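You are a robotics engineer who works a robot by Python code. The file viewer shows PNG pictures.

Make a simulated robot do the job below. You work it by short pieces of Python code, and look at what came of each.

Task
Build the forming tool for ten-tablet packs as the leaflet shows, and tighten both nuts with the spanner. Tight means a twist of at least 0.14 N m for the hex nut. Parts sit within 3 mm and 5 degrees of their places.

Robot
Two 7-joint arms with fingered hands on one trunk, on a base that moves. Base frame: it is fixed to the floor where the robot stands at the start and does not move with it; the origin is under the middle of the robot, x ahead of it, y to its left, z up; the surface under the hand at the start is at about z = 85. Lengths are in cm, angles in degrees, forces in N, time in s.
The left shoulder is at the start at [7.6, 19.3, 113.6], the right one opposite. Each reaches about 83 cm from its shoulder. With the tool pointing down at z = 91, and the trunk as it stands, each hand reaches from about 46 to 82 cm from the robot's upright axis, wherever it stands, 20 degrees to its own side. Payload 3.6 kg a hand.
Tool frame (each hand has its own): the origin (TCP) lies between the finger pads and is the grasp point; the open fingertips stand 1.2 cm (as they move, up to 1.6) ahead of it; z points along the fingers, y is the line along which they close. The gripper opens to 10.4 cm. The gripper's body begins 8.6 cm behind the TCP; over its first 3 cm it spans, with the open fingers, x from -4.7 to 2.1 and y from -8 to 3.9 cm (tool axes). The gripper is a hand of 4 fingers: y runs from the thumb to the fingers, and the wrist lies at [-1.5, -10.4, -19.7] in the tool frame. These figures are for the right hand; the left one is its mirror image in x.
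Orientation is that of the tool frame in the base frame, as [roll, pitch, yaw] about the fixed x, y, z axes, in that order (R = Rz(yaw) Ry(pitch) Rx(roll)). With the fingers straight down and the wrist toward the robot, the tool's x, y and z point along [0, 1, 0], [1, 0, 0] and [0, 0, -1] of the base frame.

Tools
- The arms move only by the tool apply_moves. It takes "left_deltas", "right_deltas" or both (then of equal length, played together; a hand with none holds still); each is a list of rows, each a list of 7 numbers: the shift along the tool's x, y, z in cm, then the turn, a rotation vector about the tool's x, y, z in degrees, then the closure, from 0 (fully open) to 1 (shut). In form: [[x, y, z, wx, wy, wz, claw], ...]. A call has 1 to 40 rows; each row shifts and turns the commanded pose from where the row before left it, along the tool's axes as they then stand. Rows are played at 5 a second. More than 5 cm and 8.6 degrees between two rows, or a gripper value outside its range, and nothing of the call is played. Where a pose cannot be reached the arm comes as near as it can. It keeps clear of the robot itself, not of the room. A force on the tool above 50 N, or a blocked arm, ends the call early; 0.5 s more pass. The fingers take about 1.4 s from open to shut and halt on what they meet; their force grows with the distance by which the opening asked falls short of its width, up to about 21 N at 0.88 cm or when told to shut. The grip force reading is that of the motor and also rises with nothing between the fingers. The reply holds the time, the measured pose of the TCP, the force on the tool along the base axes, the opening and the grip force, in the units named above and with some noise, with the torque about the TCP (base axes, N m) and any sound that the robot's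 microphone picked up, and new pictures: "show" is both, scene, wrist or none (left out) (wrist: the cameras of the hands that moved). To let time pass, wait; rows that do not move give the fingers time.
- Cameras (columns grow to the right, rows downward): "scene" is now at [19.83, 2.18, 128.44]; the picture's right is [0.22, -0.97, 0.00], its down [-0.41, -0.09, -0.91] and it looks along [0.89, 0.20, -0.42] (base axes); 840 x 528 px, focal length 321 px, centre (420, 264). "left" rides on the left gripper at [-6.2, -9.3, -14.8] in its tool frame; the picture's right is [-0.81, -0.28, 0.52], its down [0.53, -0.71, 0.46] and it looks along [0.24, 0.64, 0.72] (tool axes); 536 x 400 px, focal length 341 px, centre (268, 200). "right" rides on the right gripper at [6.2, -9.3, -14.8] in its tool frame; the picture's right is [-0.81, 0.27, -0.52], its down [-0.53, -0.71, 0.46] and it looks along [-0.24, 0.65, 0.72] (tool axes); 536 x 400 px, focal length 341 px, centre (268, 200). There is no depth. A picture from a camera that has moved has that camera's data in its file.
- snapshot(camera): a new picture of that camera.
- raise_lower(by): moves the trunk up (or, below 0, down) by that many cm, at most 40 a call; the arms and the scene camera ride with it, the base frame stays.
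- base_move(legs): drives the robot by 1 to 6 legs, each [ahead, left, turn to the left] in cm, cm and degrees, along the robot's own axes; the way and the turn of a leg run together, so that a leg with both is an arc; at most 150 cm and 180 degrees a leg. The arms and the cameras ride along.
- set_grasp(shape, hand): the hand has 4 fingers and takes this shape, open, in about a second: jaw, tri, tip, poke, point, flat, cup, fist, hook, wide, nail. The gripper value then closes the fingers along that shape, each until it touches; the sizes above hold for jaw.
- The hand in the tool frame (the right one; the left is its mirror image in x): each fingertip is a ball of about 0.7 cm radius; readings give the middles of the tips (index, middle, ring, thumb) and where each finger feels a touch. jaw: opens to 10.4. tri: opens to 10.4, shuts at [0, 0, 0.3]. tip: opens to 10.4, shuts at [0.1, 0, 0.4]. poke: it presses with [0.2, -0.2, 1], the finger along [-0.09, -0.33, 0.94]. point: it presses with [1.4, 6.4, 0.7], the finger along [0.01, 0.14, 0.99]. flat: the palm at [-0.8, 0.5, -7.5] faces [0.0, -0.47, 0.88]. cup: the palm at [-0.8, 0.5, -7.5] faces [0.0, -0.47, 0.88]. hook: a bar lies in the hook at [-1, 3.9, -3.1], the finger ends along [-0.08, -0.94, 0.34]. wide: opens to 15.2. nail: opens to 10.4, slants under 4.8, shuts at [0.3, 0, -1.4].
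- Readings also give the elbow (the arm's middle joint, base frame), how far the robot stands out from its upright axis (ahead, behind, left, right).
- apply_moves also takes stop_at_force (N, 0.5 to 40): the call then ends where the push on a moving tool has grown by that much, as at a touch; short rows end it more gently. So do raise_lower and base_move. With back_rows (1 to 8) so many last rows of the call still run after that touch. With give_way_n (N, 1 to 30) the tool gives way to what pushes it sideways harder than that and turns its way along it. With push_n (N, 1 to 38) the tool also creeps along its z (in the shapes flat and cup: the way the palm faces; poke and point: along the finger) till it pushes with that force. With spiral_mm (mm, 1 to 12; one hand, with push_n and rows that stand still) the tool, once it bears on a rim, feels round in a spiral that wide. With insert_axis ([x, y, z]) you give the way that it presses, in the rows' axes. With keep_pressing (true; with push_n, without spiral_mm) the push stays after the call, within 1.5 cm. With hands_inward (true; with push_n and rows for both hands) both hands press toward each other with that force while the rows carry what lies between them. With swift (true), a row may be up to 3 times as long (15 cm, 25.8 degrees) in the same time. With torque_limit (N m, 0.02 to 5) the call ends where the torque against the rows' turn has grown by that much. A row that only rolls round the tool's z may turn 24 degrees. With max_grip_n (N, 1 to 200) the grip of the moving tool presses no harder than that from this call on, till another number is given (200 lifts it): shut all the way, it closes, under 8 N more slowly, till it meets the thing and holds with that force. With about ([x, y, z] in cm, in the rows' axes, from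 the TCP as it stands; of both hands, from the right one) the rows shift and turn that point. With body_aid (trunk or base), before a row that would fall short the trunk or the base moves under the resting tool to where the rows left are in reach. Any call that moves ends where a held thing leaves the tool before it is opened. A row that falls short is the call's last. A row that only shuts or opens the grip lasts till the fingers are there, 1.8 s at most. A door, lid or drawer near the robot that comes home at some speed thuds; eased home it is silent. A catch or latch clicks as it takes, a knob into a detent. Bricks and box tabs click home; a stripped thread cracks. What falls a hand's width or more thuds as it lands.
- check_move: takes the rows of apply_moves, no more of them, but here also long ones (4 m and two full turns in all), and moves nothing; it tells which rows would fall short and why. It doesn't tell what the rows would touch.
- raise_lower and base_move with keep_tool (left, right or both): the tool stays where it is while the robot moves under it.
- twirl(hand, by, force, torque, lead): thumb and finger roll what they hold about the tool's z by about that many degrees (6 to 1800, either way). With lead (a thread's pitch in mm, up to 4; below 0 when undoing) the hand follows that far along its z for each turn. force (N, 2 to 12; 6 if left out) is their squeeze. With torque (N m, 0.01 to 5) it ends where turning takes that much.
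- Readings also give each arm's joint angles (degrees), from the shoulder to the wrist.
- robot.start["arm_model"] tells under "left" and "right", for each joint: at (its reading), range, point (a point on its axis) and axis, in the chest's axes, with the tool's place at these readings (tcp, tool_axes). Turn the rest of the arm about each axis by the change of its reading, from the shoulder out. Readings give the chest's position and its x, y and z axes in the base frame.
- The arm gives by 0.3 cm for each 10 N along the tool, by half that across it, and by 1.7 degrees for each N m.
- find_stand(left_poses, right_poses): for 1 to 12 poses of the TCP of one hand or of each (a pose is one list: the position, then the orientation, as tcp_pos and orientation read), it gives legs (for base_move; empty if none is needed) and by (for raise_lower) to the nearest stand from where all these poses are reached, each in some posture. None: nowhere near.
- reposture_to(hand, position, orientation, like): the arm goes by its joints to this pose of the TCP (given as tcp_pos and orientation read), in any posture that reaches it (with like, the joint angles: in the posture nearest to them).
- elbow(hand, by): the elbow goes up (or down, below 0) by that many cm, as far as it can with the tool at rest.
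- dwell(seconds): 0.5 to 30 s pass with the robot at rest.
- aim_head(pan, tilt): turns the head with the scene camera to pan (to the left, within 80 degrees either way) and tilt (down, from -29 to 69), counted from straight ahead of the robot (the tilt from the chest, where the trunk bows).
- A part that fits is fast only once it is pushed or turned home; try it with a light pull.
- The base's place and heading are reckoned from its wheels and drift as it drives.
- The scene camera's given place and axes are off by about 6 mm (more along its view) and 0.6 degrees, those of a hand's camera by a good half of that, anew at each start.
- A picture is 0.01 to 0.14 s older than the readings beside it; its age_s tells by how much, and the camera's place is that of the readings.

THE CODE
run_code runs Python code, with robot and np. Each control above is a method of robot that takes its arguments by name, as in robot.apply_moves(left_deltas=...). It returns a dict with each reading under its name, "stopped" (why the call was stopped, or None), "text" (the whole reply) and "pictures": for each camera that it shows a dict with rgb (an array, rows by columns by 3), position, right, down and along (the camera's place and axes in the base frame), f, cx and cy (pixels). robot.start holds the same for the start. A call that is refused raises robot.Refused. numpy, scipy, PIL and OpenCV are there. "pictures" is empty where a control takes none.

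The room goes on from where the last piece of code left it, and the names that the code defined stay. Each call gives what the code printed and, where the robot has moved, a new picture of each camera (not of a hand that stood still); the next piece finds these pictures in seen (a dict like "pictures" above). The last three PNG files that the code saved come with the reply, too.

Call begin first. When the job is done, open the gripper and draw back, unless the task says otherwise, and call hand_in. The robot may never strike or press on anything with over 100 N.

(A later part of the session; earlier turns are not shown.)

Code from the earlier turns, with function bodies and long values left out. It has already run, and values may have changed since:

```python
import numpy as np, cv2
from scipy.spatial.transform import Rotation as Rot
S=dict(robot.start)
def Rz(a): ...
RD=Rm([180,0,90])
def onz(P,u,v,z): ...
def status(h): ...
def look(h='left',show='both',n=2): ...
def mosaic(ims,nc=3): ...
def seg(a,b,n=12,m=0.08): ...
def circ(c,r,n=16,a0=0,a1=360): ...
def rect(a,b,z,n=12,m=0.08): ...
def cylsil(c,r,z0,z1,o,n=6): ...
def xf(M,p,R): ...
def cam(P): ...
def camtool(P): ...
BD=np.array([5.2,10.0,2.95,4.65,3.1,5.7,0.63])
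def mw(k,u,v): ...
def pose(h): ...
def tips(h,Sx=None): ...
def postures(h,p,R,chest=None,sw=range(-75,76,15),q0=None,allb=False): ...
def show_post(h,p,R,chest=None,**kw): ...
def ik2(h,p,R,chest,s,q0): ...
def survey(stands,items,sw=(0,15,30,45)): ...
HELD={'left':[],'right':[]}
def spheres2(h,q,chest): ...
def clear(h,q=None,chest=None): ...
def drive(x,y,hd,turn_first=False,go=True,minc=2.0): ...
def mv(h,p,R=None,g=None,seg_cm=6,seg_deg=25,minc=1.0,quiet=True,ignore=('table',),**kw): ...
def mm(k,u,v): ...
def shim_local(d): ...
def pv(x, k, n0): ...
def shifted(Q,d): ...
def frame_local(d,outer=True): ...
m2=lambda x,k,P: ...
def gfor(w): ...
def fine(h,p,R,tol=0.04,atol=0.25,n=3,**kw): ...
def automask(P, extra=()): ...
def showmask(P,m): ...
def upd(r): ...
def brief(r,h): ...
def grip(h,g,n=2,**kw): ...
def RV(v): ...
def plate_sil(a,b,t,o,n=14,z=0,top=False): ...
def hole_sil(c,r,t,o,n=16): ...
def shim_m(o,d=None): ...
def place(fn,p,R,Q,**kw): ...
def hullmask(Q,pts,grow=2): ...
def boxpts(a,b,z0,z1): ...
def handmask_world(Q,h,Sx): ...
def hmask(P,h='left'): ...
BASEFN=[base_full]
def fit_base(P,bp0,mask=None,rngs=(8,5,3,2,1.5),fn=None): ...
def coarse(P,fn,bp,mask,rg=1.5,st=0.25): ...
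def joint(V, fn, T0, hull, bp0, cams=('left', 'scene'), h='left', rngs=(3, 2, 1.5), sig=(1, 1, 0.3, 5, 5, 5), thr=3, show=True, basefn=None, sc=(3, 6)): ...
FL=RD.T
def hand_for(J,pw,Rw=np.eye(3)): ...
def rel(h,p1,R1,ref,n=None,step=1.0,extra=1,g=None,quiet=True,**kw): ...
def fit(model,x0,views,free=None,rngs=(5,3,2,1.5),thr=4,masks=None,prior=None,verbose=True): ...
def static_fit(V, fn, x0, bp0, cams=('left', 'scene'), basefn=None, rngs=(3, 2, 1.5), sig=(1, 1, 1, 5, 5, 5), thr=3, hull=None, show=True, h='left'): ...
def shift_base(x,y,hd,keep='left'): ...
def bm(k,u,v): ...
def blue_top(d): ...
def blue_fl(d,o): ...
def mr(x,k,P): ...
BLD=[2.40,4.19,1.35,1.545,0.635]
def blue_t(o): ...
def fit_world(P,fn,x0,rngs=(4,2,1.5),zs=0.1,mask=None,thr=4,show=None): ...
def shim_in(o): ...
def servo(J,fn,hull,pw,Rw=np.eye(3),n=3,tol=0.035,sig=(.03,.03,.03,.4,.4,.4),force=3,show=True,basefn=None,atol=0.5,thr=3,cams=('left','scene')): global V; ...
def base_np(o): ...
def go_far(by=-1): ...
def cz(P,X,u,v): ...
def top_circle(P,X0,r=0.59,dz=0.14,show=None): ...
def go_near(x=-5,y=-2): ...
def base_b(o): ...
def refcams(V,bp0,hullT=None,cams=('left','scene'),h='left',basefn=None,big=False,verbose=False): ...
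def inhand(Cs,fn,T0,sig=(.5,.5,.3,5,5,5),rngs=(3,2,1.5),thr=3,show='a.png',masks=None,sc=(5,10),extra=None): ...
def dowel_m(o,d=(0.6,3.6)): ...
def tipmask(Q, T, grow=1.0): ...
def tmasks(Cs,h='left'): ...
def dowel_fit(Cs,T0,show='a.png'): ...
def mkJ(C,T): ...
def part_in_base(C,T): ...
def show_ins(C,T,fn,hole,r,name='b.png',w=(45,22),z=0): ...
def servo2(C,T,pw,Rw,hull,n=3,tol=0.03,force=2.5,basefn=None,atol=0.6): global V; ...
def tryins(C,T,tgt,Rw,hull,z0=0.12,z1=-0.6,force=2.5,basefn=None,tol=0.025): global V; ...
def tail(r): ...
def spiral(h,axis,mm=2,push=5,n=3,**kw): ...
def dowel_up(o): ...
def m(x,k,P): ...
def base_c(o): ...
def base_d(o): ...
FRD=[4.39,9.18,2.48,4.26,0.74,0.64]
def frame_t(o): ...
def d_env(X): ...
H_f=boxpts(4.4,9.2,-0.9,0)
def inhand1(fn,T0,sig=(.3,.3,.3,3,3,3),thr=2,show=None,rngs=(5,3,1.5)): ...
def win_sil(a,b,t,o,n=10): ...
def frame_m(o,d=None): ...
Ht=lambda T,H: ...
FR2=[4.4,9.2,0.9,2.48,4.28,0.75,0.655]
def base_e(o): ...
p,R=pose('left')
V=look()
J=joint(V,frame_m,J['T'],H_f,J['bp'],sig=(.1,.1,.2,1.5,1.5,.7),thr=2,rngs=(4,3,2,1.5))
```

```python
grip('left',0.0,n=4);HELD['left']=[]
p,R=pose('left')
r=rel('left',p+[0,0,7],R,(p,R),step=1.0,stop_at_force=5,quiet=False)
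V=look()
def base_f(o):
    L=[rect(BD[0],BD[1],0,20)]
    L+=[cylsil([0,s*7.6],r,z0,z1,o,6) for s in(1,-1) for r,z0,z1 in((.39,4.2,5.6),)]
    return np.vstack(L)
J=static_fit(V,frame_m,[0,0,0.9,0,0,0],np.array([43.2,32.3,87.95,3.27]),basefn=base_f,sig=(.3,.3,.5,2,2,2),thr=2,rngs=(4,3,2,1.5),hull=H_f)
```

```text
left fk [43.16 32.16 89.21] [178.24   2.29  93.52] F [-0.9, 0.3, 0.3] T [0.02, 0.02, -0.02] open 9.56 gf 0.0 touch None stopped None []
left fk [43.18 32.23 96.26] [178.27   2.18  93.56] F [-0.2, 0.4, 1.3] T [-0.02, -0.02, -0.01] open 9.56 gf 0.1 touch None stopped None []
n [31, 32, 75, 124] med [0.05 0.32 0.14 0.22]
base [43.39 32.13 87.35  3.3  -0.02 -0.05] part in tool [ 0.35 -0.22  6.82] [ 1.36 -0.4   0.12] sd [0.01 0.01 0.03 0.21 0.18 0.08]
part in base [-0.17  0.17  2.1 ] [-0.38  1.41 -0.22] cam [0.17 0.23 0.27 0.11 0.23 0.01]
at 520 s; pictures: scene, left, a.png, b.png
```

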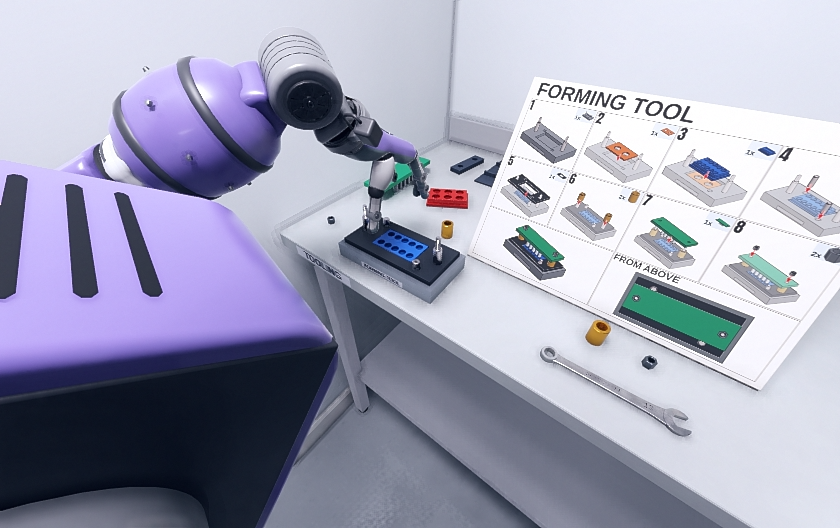

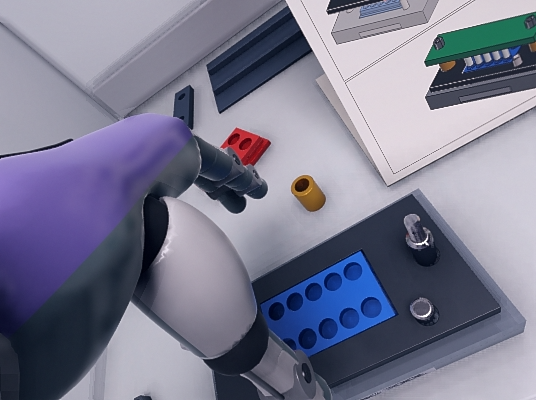

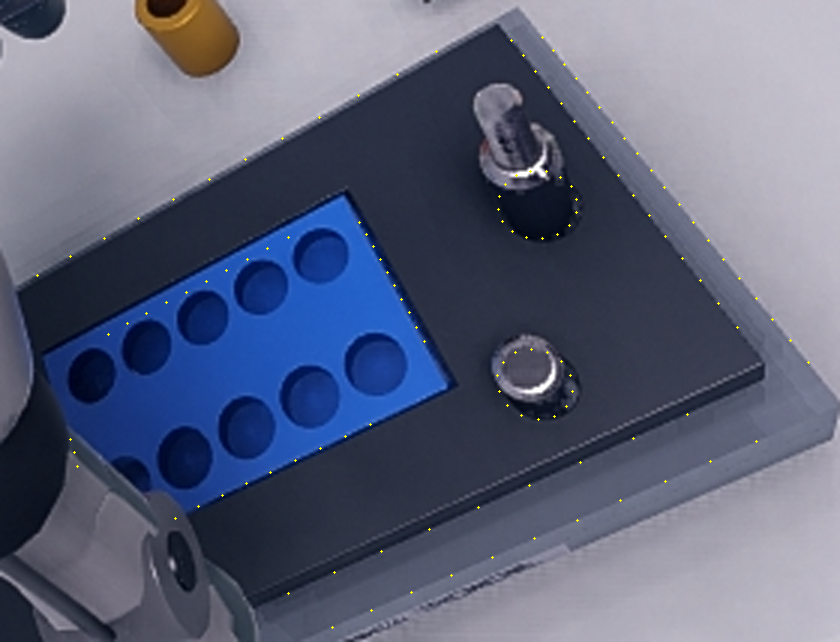

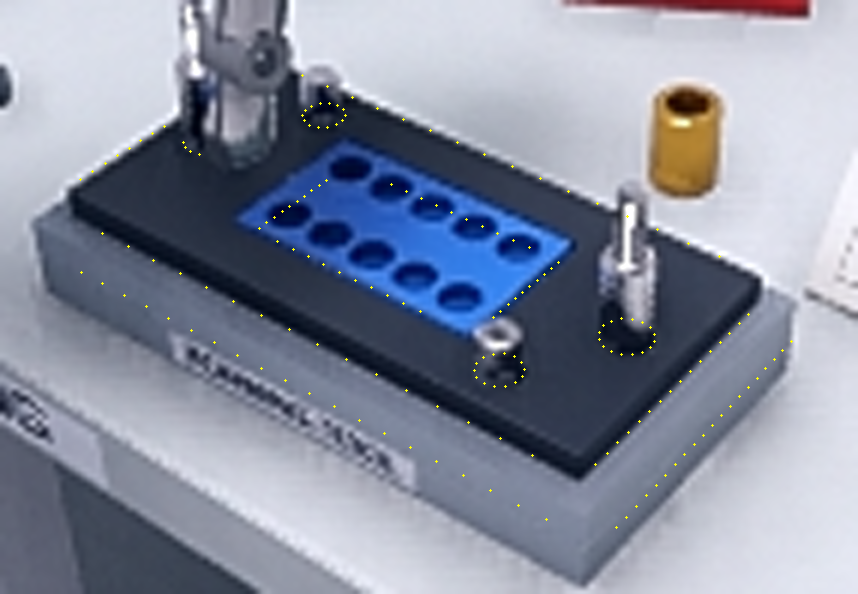

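```python
print(BD,BLD,FR2,FRD)
def base_g(o):
    return np.vstack([rect(BD[0],BD[1],0,20),xf(blue_top(BLD),np.array([0,0.04,1.03]),np.eye(3))]+[cylsil([0,s*7.6],.39,4.2,5.6,o,6) for s in(1,-1)])
def frame_top(o): return rect(FR2[0],FR2[1],0,24)
J=static_fit(V,frame_top,[0,0,0.9,0,0,0],np.array([43.2,32.3,87.95,3.27]),basefn=base_g,sig=(.1,.1,.5,2,2,1),thr=2,rngs=(3,2,1.5),hull=None)
```

```text
[ 5.2  10.    2.95  4.65  3.1   5.7   0.63] [2.4, 4.19, 1.35, 1.545, 0.635] [4.4, 9.2, 0.9, 2.48, 4.28, 0.75, 0.655] [4.39, 9.18, 2.48, 4.26, 0.74, 0.64]
n [186, 217, 38, 74] med [0.15 0.25 0.15 0.12]
base [43.28 32.24 87.98  3.19  0.04  0.08] part in tool [ 0.2  -0.21  7.75] [-5.04  0.76 -0.31] sd [0.01 0.01 0.03 0.29 0.25 0.13]
part in base [-0.03 -0.13  0.55] [ 0.7  -5.1   0.58] cam [ 0.18  0.15 -0.15 -0.14  0.21 -0.05]
at 520 s; pictures: a.png, b.png
```

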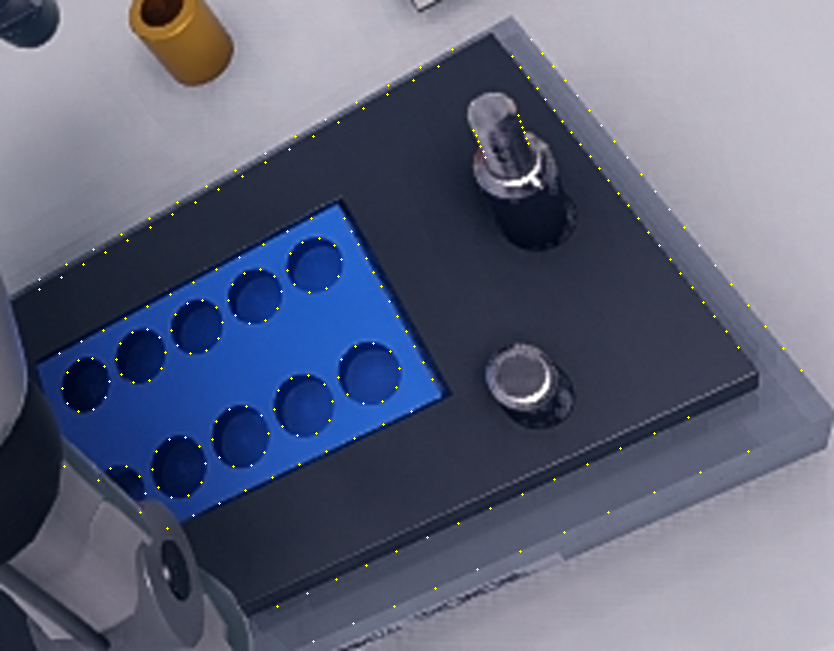

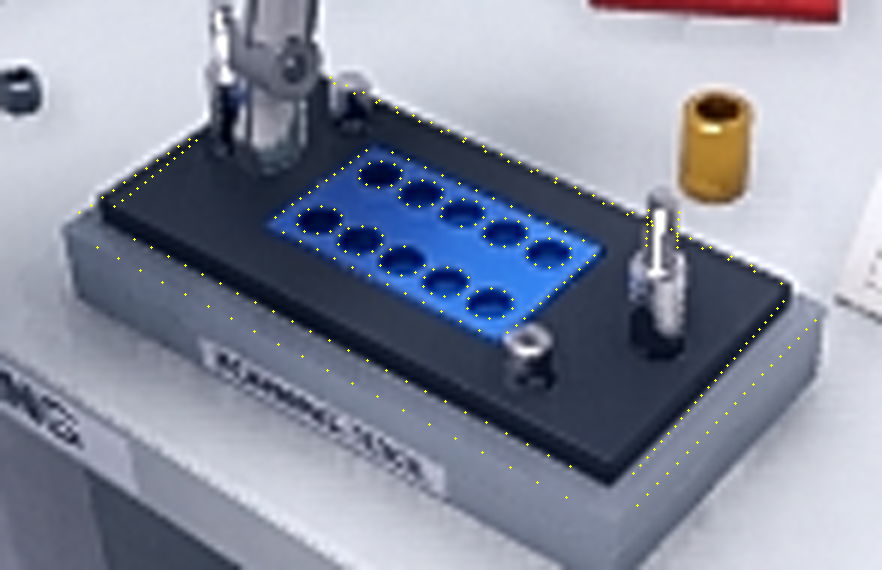

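```python
def frame_s(o): return plate_sil(FR2[0],FR2[1],FR2[2],o,24)
J=static_fit(V,frame_s,[0,0,0.9,0,0,0],J['bp'],basefn=base_g,sig=(.06,.06,.5,2,2,.5),thr=2,rngs=(2,1.5,1.2),hull=None)
```

```text
n [183, 196, 38, 83] med [0.14 0.25 0.05 0.03]
base [43.28 32.24 87.98  3.2   0.06  0.1 ] part in tool [ 0.28 -0.13  7.34] [ 0.35 -0.43 -0.01] sd [0.01 0.01 0.02 0.26 0.17 0.08]
part in base [ 0.04 -0.03  0.96] [-0.49  0.25 -0.03] cam [ 0.05  0.06 -0.01 -0.31  0.01 -0.03]
at 520 s; pictures: a.png, b.png
```

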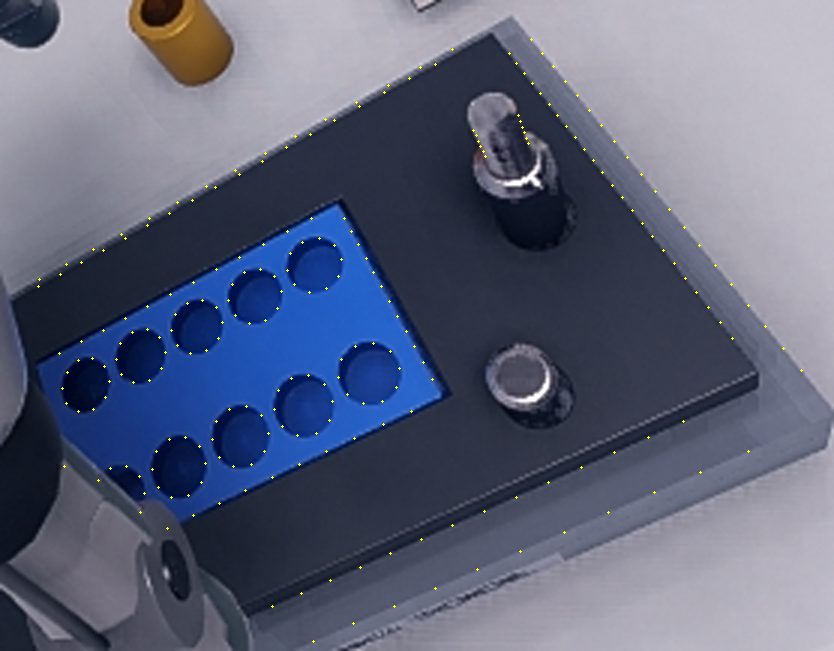

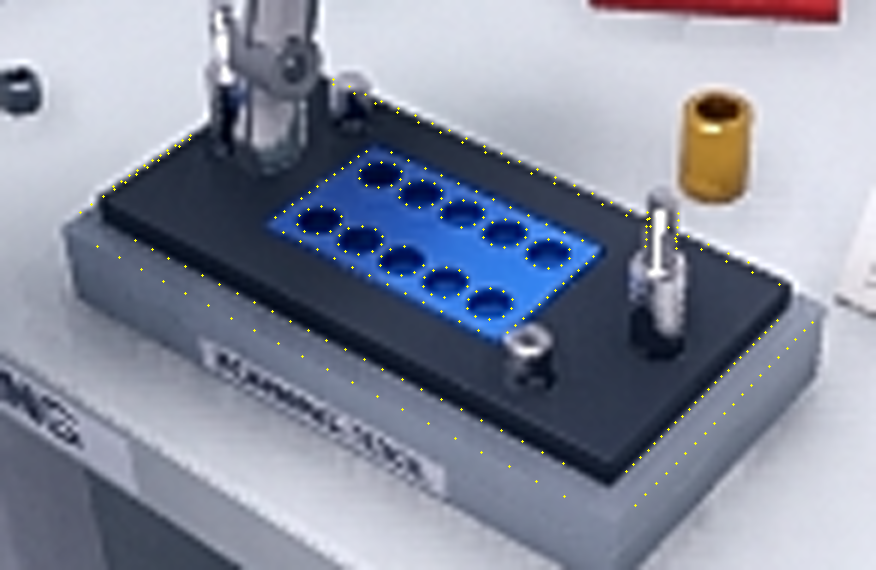

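```python
def base_h(o):
    a,b=BD[:2];C=[(a,b),(-a,b),(-a,-b),(a,-b)];N=[(0,1),(-1,0),(0,-1),(1,0)];L=[]
    for i in range(4):
        d=(np.array(o[:2])-np.array(C[i]))@np.array(N[i])
        if d/o[2]>-0.55: L.append(seg([*C[i],0],[*C[(i+1)%4],0],20))
        else: L.append(seg([*C[i],-500],[*C[(i+1)%4],-500],20)+[1e4,0,0,0,0,0])
    L+=[plate_sil(FR2[0],FR2[1],FR2[2],o,16,z=0.93)+[0.02,-0.02,0,0,0,0],xf(blue_top(BLD),np.array([0,0.04,1.03]),np.eye(3))]
    return np.vstack(L)
BASEFN[0]=base_h
C=refcams(V,J['bp'],verbose=True);print(C['bp'])
P=V['left'];Q=cam(P);X=onz(Q,302,185,88.0);print(X)
SLV=[1.13,0.74,3.0]
def sleeve_m(o,d=None):
    ro,ri,hh=SLV if d is None else d
    a=np.degrees(np.arctan2(o[1],o[0]))
    return np.vstack([cylsil([0,0],ro,-hh+.2,-.2,o,8),circ([0,0,0],ri,16),circ([0,0,-0.03],ro-0.03,8,a+110,a+260),circ([0,0,-hh+0.03],ro-0.03,8,a-65,a+75)])
x=fit_world(P,sleeve_m,np.r_[X,0],show='a.png')
```

```text
n [183, 229] med [0.18 0.18]
[43.27 32.23 88.01  3.28]
[54.77 30.51 88.  ]
n [48] med [0.06]
fit [ 54.78  30.53  88.06 -16.98]
at 520 s; pictures: a.png
```

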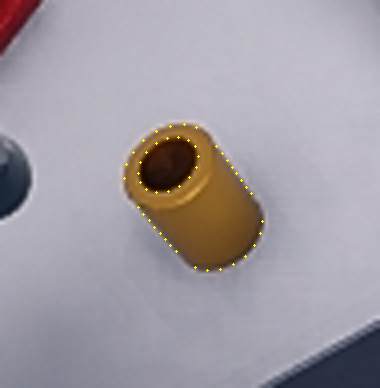

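```python
print('red corners',[onz(Q,*u,85.0) for u in((270,146),(252,166))])
S1=x[:3].copy()
Rg=Rz(3)@RD
mv('left',[43.2,32.2,98],Rg)
mv('left',[S1[0]-0.15,S1[1],94],Rg,g=gfor(4.2));grip('left',gfor(4.2),n=2);status('left')
V=look();print(tips('left'))
x=fit_world(V['left'],sleeve_m,np.r_[S1,0],show='a.png')
```

```text
red corners [array([65.32, 32.94, 85.  ]), array([63.89, 35.81, 85.  ])]
left fk [54.65 30.65 94.01] [179.45  -0.01  93.19] F [-0.3, 0.4, 0.4] T [0.03, 0.0, -0.01] open 4.22 gf 0.1 touch None stopped None []
  q [-11.5, 102.8, 40.0, 103.8, 72.7, -54.5, 44.4] elbow [17.97, 44.13, 116.61] {'leaf': (3.5, 'fing'), 'lwall': (9.8, 'elbow'), 'bwall': (36.6, 'hand3'), 'table': (7.8, 'tip')}
[[-0.89  2.78  0.39]
 [ 0.91  2.75  0.39]
 [ 2.5  -0.67 -5.61]
 [ 0.06 -2.89  0.36]]
n [47] med [0.15]
fit [54.72 30.52 88.14 13.79]
at 527 s; pictures: scene, left, a.png
```

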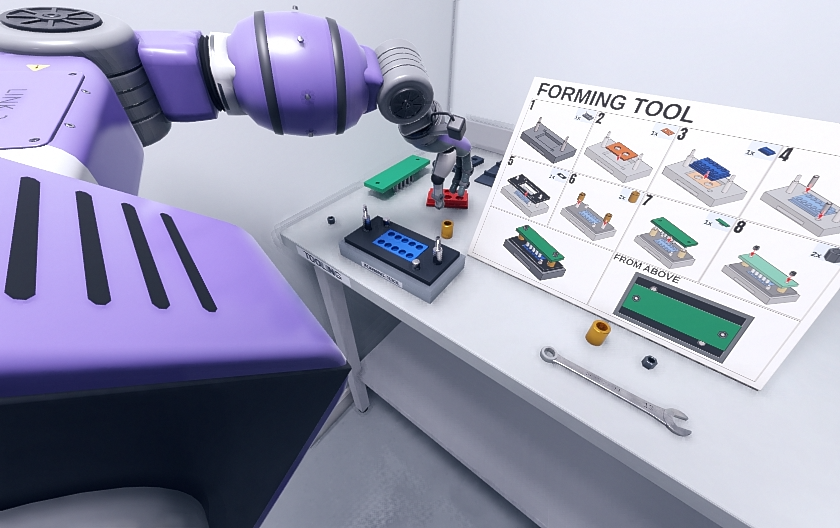

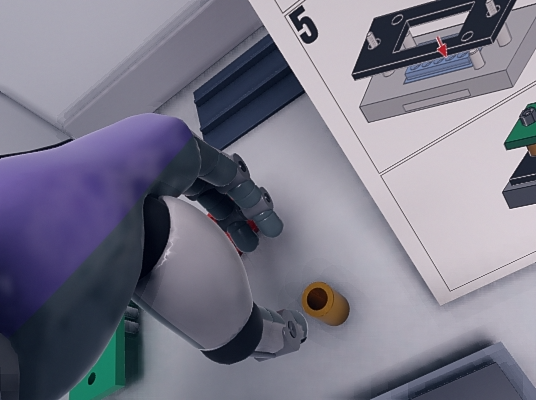

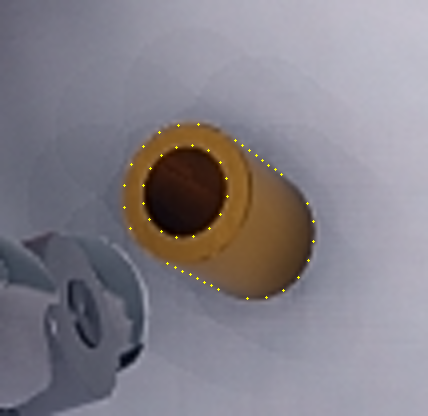

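```python
S1=np.array([54.73,30.52,88.0])
p,R=pose('left');r=rel('left',np.array([S1[0]-0.1,S1[1],89.8]),Rg,(p,R),step=1.2,stop_at_force=3)
p,R=pose('left');print(p);r=rel('left',np.array([S1[0]-0.1,S1[1],87.35]),Rg,(p,R),step=0.6,stop_at_force=3,quiet=False)
V=look();x=fit_world(V['left'],sleeve_m,np.r_[S1,0],show='a.png')
```

```text
[54.58 30.55 89.67]
left fk [54.6  30.45 87.31] [-179.87    0.14   92.89] F [-0.3, 0.3, 0.4] T [-0.01, -0.03, -0.01] open 4.22 gf 0.0 touch None stopped None []
n [29] med [0.1]
fit [54.58 30.46 88.04 11.4 ]
at 531 s; pictures: scene, left, a.png
```

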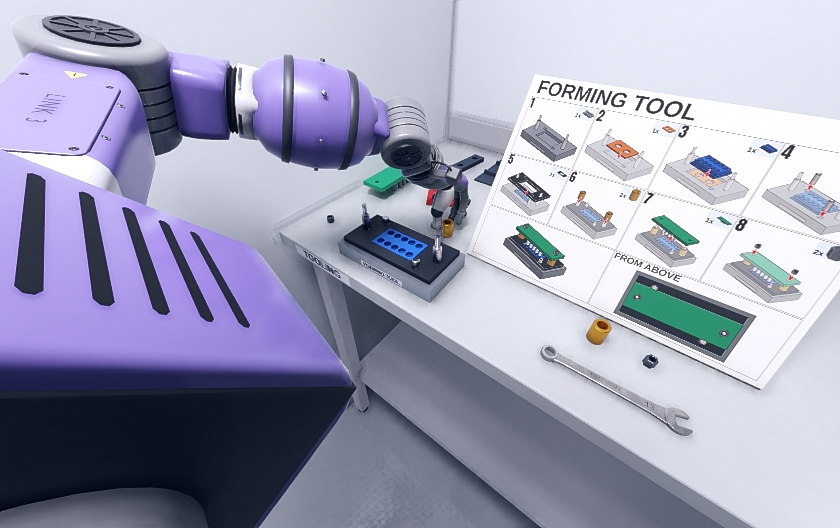

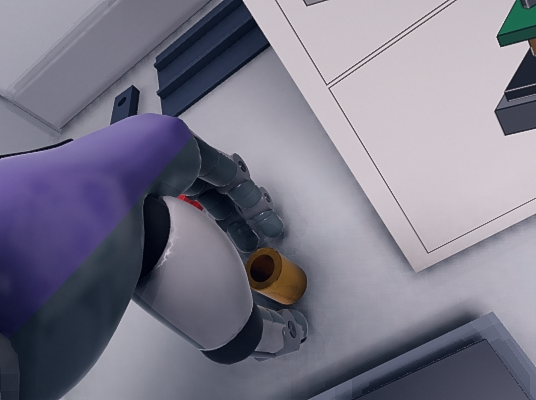

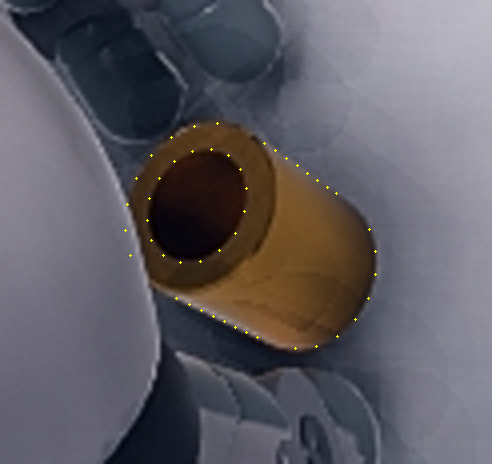

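```python
P=V['left'];mk=tipmask(camtool(P),tips('left',P['S']))
m=lambda x,k,P:(cam(P),place(lambda o:sleeve_m(o,[x[3],x[4],x[2]-85.0]),x[:3],np.eye(3),cam(P)))
xx=fit(m,np.r_[x[:3],1.13,0.74],[P],masks=[mk],rngs=(2,1.5),thr=2);print(xx,fit.sd)
p,R=pose('left');r=rel('left',np.array([x[0]-0.1,x[1],87.35]),Rg,(p,R),step=0.6)
grip('left',1.0,n=3,max_grip_n=8)
p,R=pose('left');r=rel('left',p+[0,0,4],R,(p,R),step=0.8,quiet=False)
V=look();P=V['left']
C1=dict(Qt=[camtool(P)],Ps=[P],hm=[tipmask(camtool(P),tips('left',P['S']))])
T=inhand([C1],sleeve_m,(np.array([0,0.1,-0.68]),FL),sig=(.2,.2,.2,4,4,.1),thr=2,rngs=(5,3,1.5),sc=(6,6))
```

```text
n [43] med [0.14]
[54.61 30.48 87.99  1.14  0.72] [0.01 0.01 0.02 0.01 0.01]
left fk [54.55 30.46 87.34] [-179.89    0.04   92.89] F [-0.2, -0.9, 0.2] T [0.02, -0.02, 0.0] open 1.66 gf 5.8 touch [[-0.62, 0.9, 0.38], [0.53, 1.05, 0.41], None, [-0.01, -1.13, 0.32]] stopped None []
left fk [54.41 30.43 91.33] [-179.77    0.16   92.86] F [0.5, 0.2, -0.2] T [0.0, 0.02, 0.0] open 1.59 gf 7.9 touch [[-0.59, 0.93, 0.38], [0.77, 0.97, 0.38], None, [-0.02, -0.96, 0.28]] stopped None []
n [16] med [0.09]
in hand [ 0.14  0.05 -0.58] rot [ 1.53 -1.71  0.  ] extra [] sd [0.04 0.06 0.11 0.55 0.47 0.1 ]
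at 535 s; pictures: scene, left
```

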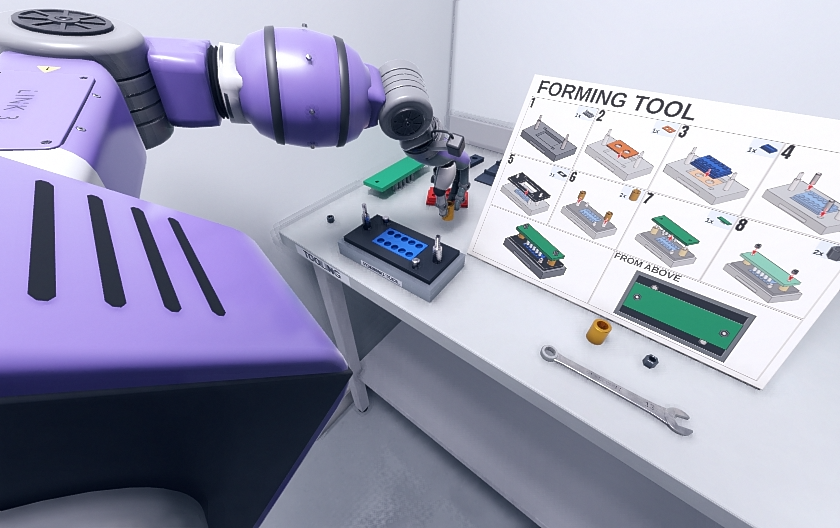

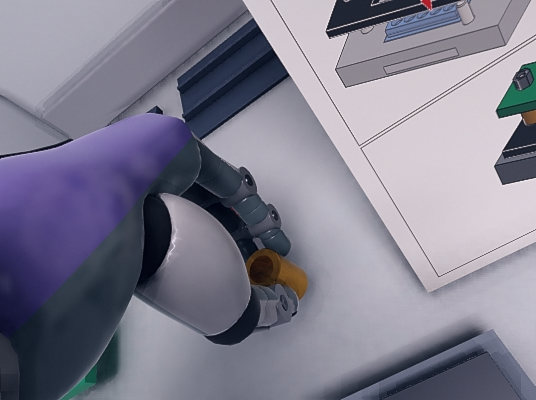

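```python
SLV=[1.13,0.73,3.0]
H_s=boxpts(1.2,1.2,-3,0)
BP=C['bp'].copy()
def Lw(v,bp=None):
    bp=BP if bp is None else bp
    return bp[:3]+Rz(bp[3])@np.array(v,float)
mv('left',[54.4,30.5,98],Rg)
Cs=[]
for yw in(-25,3):
    R=Rz(yw)@RD;mv('left',Lw([0,7.6,9.6])-R@T[0],R)
    V=look();C=refcams(V,BP,H_s@T[1].T+T[0],verbose=True);print(C['bp']);Cs.append(C)
T=inhand(Cs,sleeve_m,T,sig=(.2,.2,.15,4,4,.1),thr=2,rngs=(4,2.5,1.5),sc=(6,12),masks=tmasks(Cs))
print(part_in_base(C,T)[0])
```

```text
n [233, 234] med [0.16 0.21]
[43.18 32.21 88.07  3.2 ]
n [210, 237] med [0.17 0.2 ]
[43.17 32.18 88.08  3.24]
n [17, 29, 14, 20] med [0.14 0.18 0.21 0.27]
in hand [ 0.15 -0.01 -0.55] rot [-1.42 -1.11 -0.  ] extra [] sd [0.01 0.02 0.02 0.34 0.31 0.1 ]
[-0.    7.57  9.52]
at 542 s; pictures: scene, left, a.png
```

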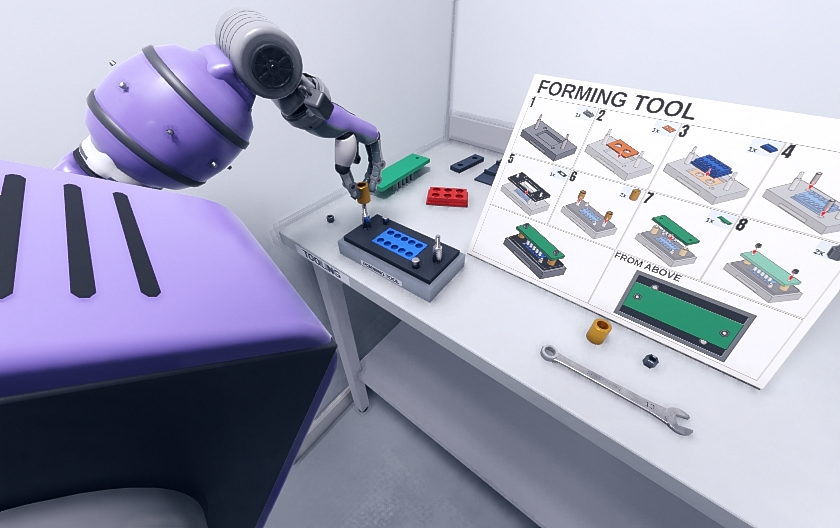

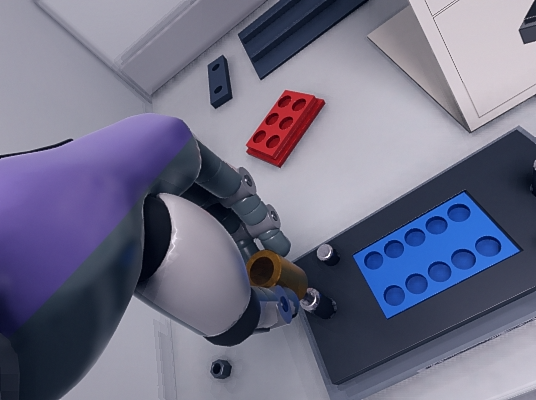

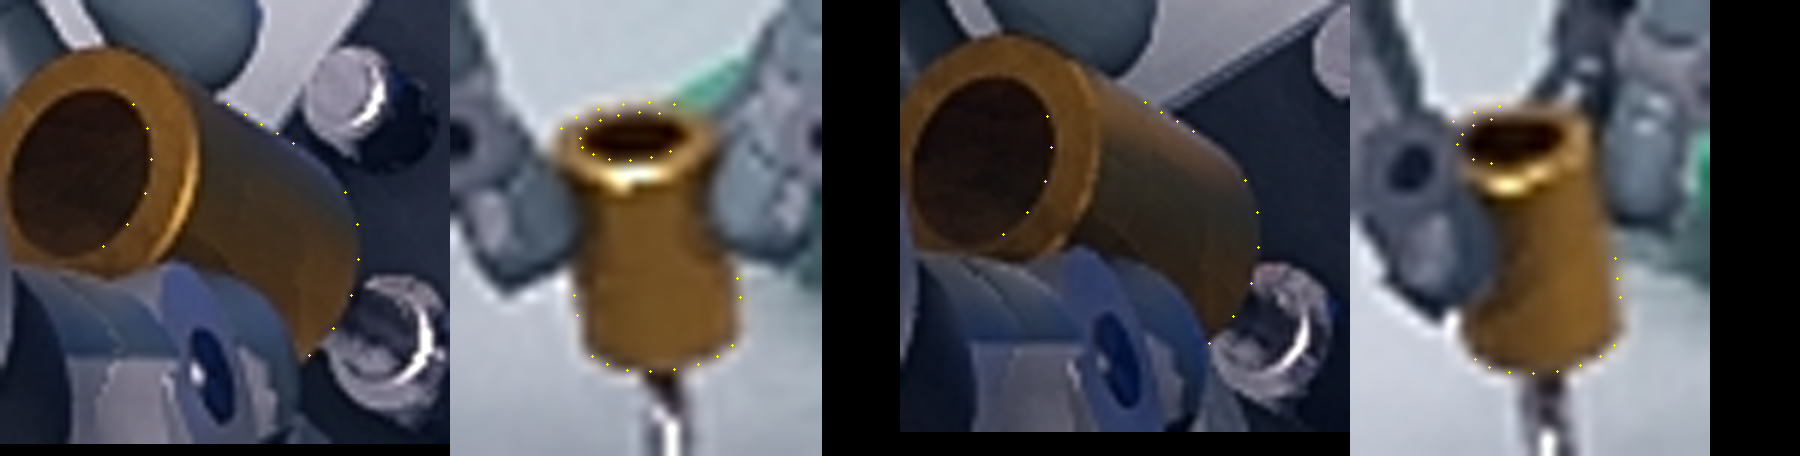

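```python
mk=[tipmask(Q,tips('left',P['S']),0.6 if P['cam']=='left' else 0.9) for C_ in Cs for Q,P in zip(C_['Qt'],C_['Ps'])]
T=inhand(Cs,sleeve_m,T,sig=(.2,.2,.15,4,4,.1),thr=2,rngs=(2.5,1.5),sc=(6,12),masks=mk)
print('axis in tool',T[1][:,2])
Rw=Rz(0)
hull=H_s@T[1].T+T[0]
tgt=np.array([0,7.6,3.7+3.0])
C=servo2(C,T,tgt+[0,0,2.3],Rw,hull,n=2)
C=servo2(C,T,tgt+[0,0,0.25],Rw,hull,n=3,tol=0.025)
mk=[tipmask(Q,tips('left',P['S']),0.6 if P['cam']=='left' else 0.9) for Q,P in zip(C['Qt'],C['Ps'])]
T2=inhand([C],sleeve_m,T,sig=(.1,.1,.1,2,2,.1),thr=2,rngs=(2.5,1.5),sc=(6,12),masks=mk,show='b.png')
```

```text
n [29, 31, 27, 23] med [0.22 0.15 0.19 0.27]
in hand [ 0.14 -0.02 -0.56] rot [ 0.06  0.09 -0.  ] extra [] sd [0.01 0.01 0.02 0.28 0.27 0.1 ]
axis in tool [ 0.05  0.   -1.  ]
err [0.03 0.04 0.02] [-0.39  0.04  0.03] base [43.15 32.14 88.02  3.22]
err [-0.05 -0.01  0.01] [0.   0.34 0.03] base [43.15 32.17 88.02  3.27]
err [-0.04 -0.01 -0.04] [ 0.29 -0.06  0.06] base [43.18 32.16 88.08  3.2 ]
err [0.03 0.04 0.05] [-0.07 -0.45  0.09] base [43.18 32.17 88.09  3.11]
err [-0.05 -0.02  0.03] [0.06 0.35 0.08] base [43.17 32.2  88.06  3.16]
n [27, 21] med [0.14 0.16]
in hand [ 0.04 -0.01 -0.55] rot [-0.4   4.44 -0.  ] extra [] sd [0.02 0.03 0.04 0.44 0.35 0.1 ]
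at 548 s; pictures: scene, left
```

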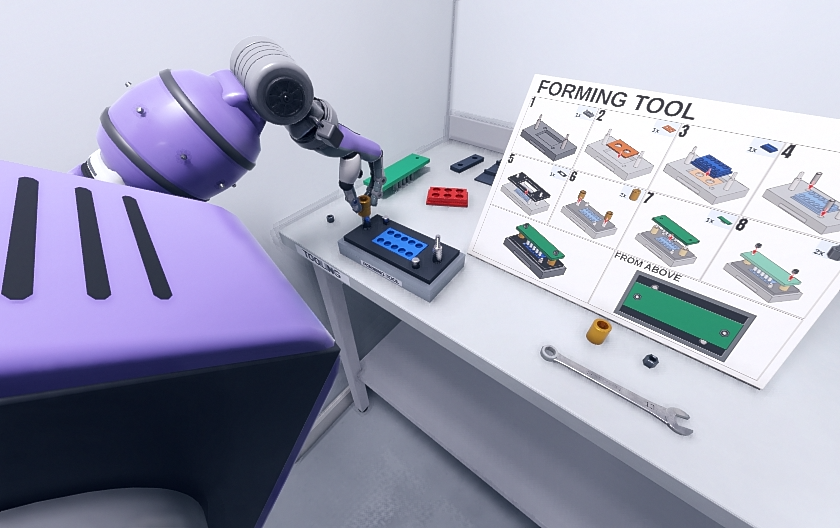

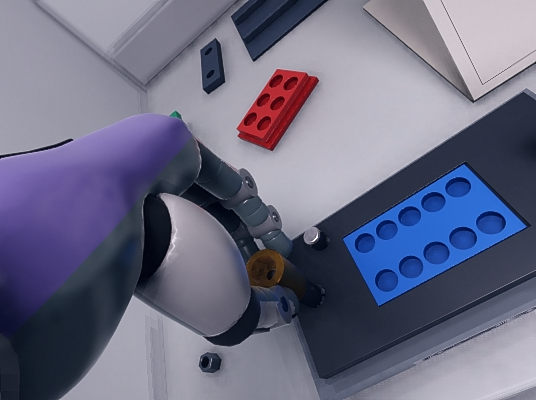

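```python
_mos=mosaic
def mosaic(ims,nc=3):
    M=_mos(ims,min(nc,len(ims)))
    if M.shape[1]>1800: M=cv2.resize(M,None,fx=1800/M.shape[1],fy=1800/M.shape[1],interpolation=cv2.INTER_AREA)
    return M
def smk(Cs,a=0.6,b=0.9,h='left'): return [tipmask(Q,tips(h,P['S']),a if P['cam']==h else b) for C_ in Cs for Q,P in zip(C_['Qt'],C_['Ps'])]
V=look();C=refcams(V,C['bp'],hull)
T2=inhand([C],sleeve_m,T2,sig=(.1,.1,.1,2,2,.1),thr=2,rngs=(2.5,1.5),sc=(8,16),masks=smk([C]),show='b.png');print(T2[1][:,2]);brief(S|{'stopped':None},'left')
q,Rq=part_in_base(C,T2);print(q,Rq[:,2],q-3*Rq[:,2])
```

```text
n [27, 21] med [0.15 0.12]
in hand [ 0.03 -0.02 -0.57] rot [0.01 0.35 0.  ] extra [] sd [0.02 0.03 0.04 0.43 0.35 0.1 ]
[-0.04 -0.   -1.  ]
left fk [42.72 39.65 94.46] [-179.86   -2.77   93.27] F [0.6, -0.3, -1.1] T [0.0, 0.0, 0.02] open 1.53 gf 8.0 touch [[-0.56, 0.91, 0.45], [0.53, 0.98, 0.38], None, [0.03, -1.12, 0.34]] stopped None []
[-0.05  7.46  6.98] [-0.   -0.08  1.  ] [-0.05  7.72  3.99]
at 548 s; pictures: scene, b.png
```

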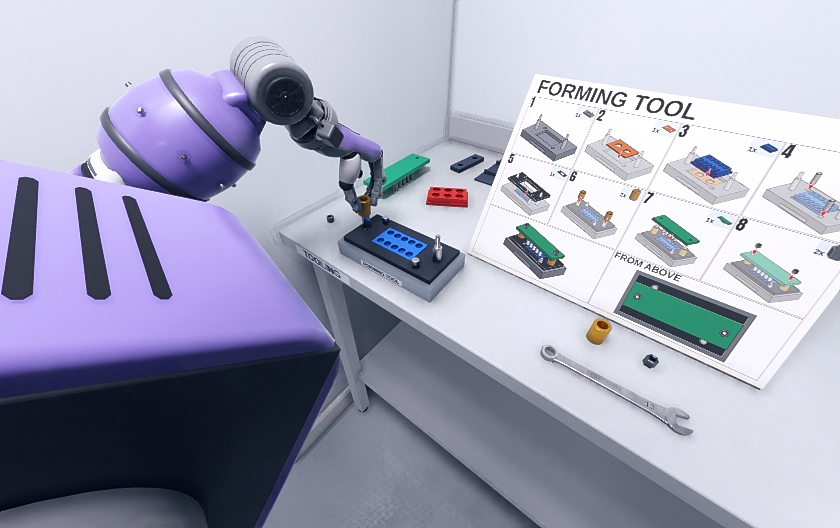

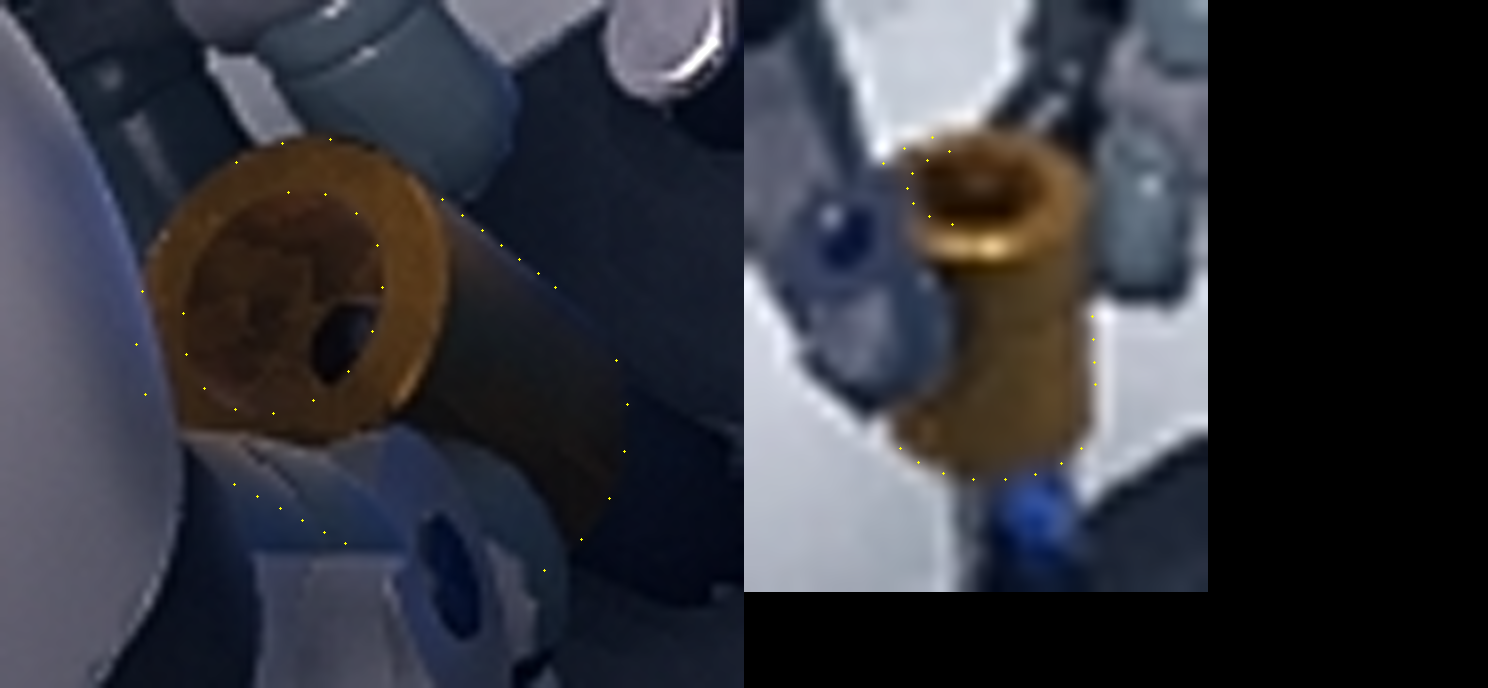

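```python
T=T2
def up_R(C,T):
    # smallest turn that makes the part upright
    q,Rq=part_in_base(C,T);a=np.cross(Rq[:,2],[0,0,1]);return Rot.from_rotvec(a).as_matrix()@Rq
for i in range(2):
    hull=H_s@T[1].T+T[0]
    C=servo2(C,T,tgt+[0,0,0.2],Rw,hull,n=2,tol=0.025)
    T=inhand([C],sleeve_m,T,sig=(.1,.1,.1,2,2,.1),thr=2,rngs=(2.5,1.5),sc=(8,16),masks=smk([C]),show='b.png')
    q,Rq=part_in_base(C,T);print(q,Rq[:,2],q-3*Rq[:,2])
r=rel('left',*hand_for(mkJ(C,T),tgt+[0,0,-0.8],Rw),C['hand'],step=0.1,stop_at_force=2.5,quiet=False)
V=look();C=refcams(V,C['bp'],hull)
T2=inhand([C],sleeve_m,T,sig=(.1,.1,.1,2,2,.1),thr=2,rngs=(2.5,1.5),sc=(8,16),masks=smk([C]),show='b.png')
q,Rq=part_in_base(C,T2);print(q,Rq[:,2],q-3*Rq[:,2])
```

```text
err [ 0.07 -0.03 -0.03] [-0.26 -0.15  0.02] base [43.2  32.17 88.08  3.22]
err [ 0.01 -0.01 -0.05] [0.17 0.18 0.01] base [43.18 32.19 88.08  3.25]
n [24, 23] med [0.12 0.2 ]
in hand [ 0.08 -0.04 -0.61] rot [-0.35 -2.66  0.  ] extra [] sd [0.02 0.02 0.03 0.41 0.34 0.1 ]
[-0.01  7.64  6.89] [-0.    0.04  1.  ] [-0.    7.51  3.89]
err [-0.03 -0.04  0.07] [-0.28 -0.15  0.04] base [43.2  32.18 88.08  3.2 ]
err [-0.03 -0.02 -0.05] [ 0.41 -0.27  0.04] base [43.21 32.18 88.13  3.16]
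n [24, 23] med [0.14 0.27]
in hand [ 0.07 -0.01 -0.63] rot [ 0.52 -0.48  0.  ] extra [] sd [0.02 0.03 0.04 0.44 0.36 0.1 ]
[0.01 7.57 6.86] [0. 0. 1.] [-0.01  7.57  3.86]
left fk [42.85 39.93 93.22] [-179.67   -0.98   93.22] F [-0.5, -0.3, -0.4] T [-0.01, 0.0, -0.02] open 1.67 gf 7.7 touch [[-0.69, 0.9, 0.3], [0.82, 0.92, 0.29], None, [-0.01, -1.1, 0.29]] stopped None []
n [27, 23] med [0.13 0.31]
in hand [ 0.1   0.02 -0.59] rot [ 0.43 -1.83  0.  ] extra [] sd [0.02 0.03 0.04 0.39 0.35 0.1 ]
[0.02 7.67 5.87] [0.01 0.03 1.  ] [-0.03  7.57  2.87]
at 556 s; pictures: scene, left, b.png
```

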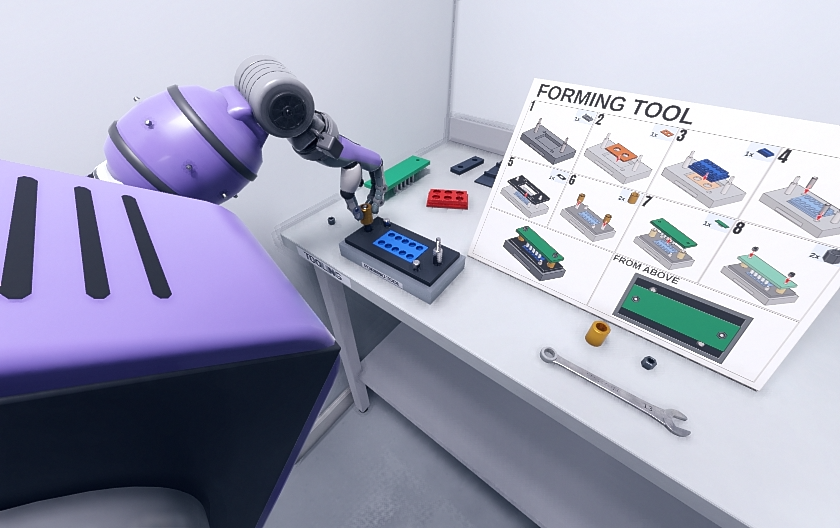

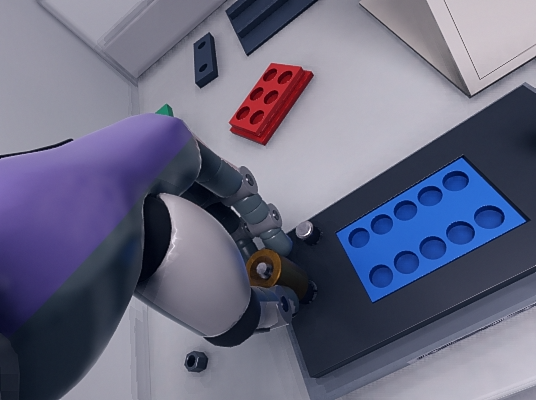

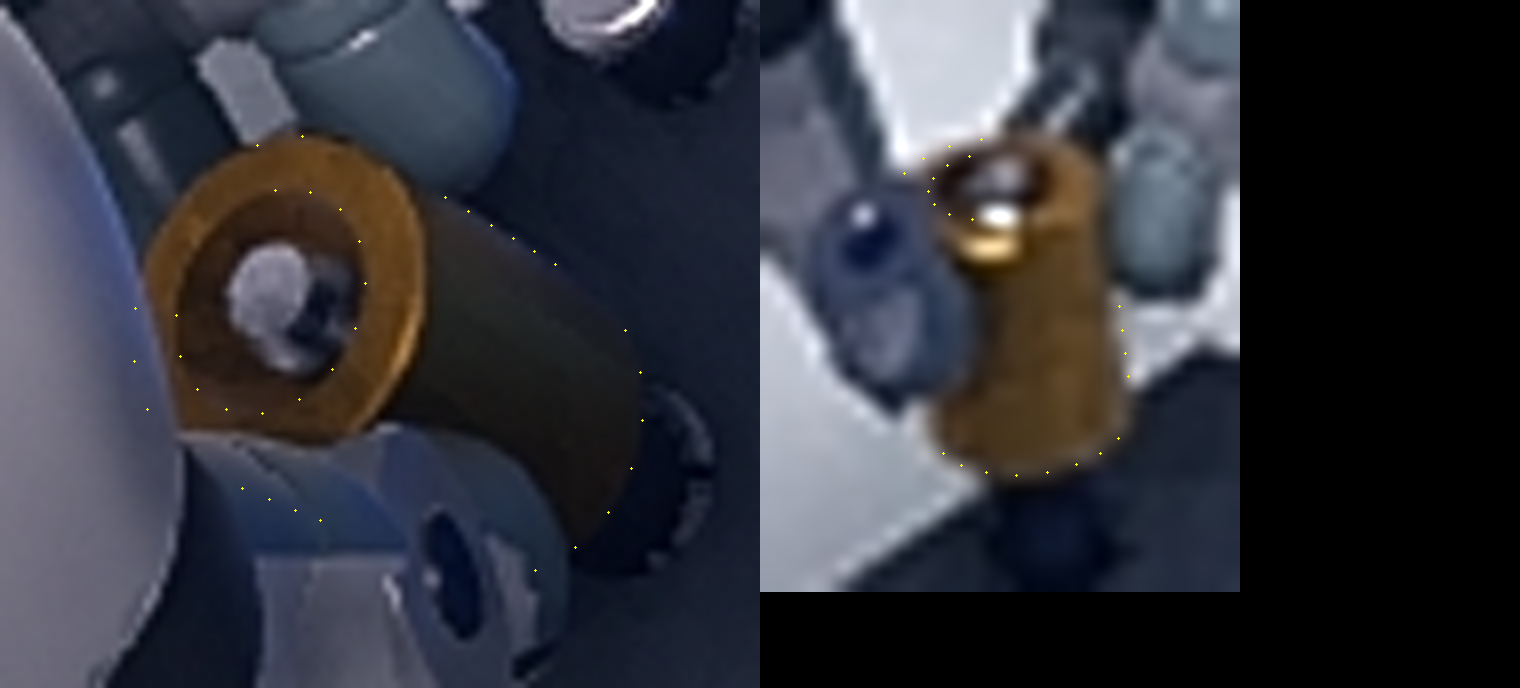

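```python
p,R=pose('left')
r=rel('left',p+[0,-0.05,-2.1],R,(p,R),step=0.15,stop_at_force=3,quiet=False)
V=look();C=refcams(V,C['bp'],hull)
T2=inhand([C],sleeve_m,T2,sig=(.1,.1,.2,2,2,.1),thr=2,rngs=(3,2.5,1.5),sc=(8,16),masks=smk([C]),show='b.png')
q,Rq=part_in_base(C,T2);print(q,Rq[:,2],q-3*Rq[:,2])
if q[2]<4.4:
    grip('left',gfor(2.7),n=3)
    p,R=pose('left');r=rel('left',p+[0,0,5],R,(p,R),step=0.6,stop_at_force=3,quiet=False)
```

```text
left fk [42.77 39.85 91.35] [-179.64   -0.99   93.27] F [-1.0, 0.0, 1.5] T [-0.03, 0.0, 0.01] open 1.52 gf 7.0 touch [[-0.56, 0.89, 0.4], [0.63, 0.99, 0.32], None, [-0.06, -1.08, 0.25]] stopped stopped in row 16 (left hand): the force on the tool changed by as much as was asked; the commanded pose now lies on the row's line, as far along as the tool got []
n [27, 21] med [0.23 0.3 ]
in hand [ 0.2   0.1  -0.49] rot [ 1.14 -0.5   0.  ] extra [] sd [0.02 0.03 0.05 0.44 0.42 0.1 ]
[0.05 7.68 3.94] [0.03 0.04 1.  ] [-0.05  7.55  0.94]
left fk [42.8  39.82 91.29] [-179.63   -0.96   93.22] F [-0.1, -0.3, 0.0] T [0.0, 0.02, 0.04] open 2.59 gf 0.1 touch None stopped None []
left fk [42.82 39.81 96.31] [-179.66   -0.93   93.21] F [-0.1, -0.2, 0.6] T [0.01, -0.05, 0.0] open 2.59 gf 0.1 touch None stopped None []
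at 564 s; pictures: scene, left, b.png
```

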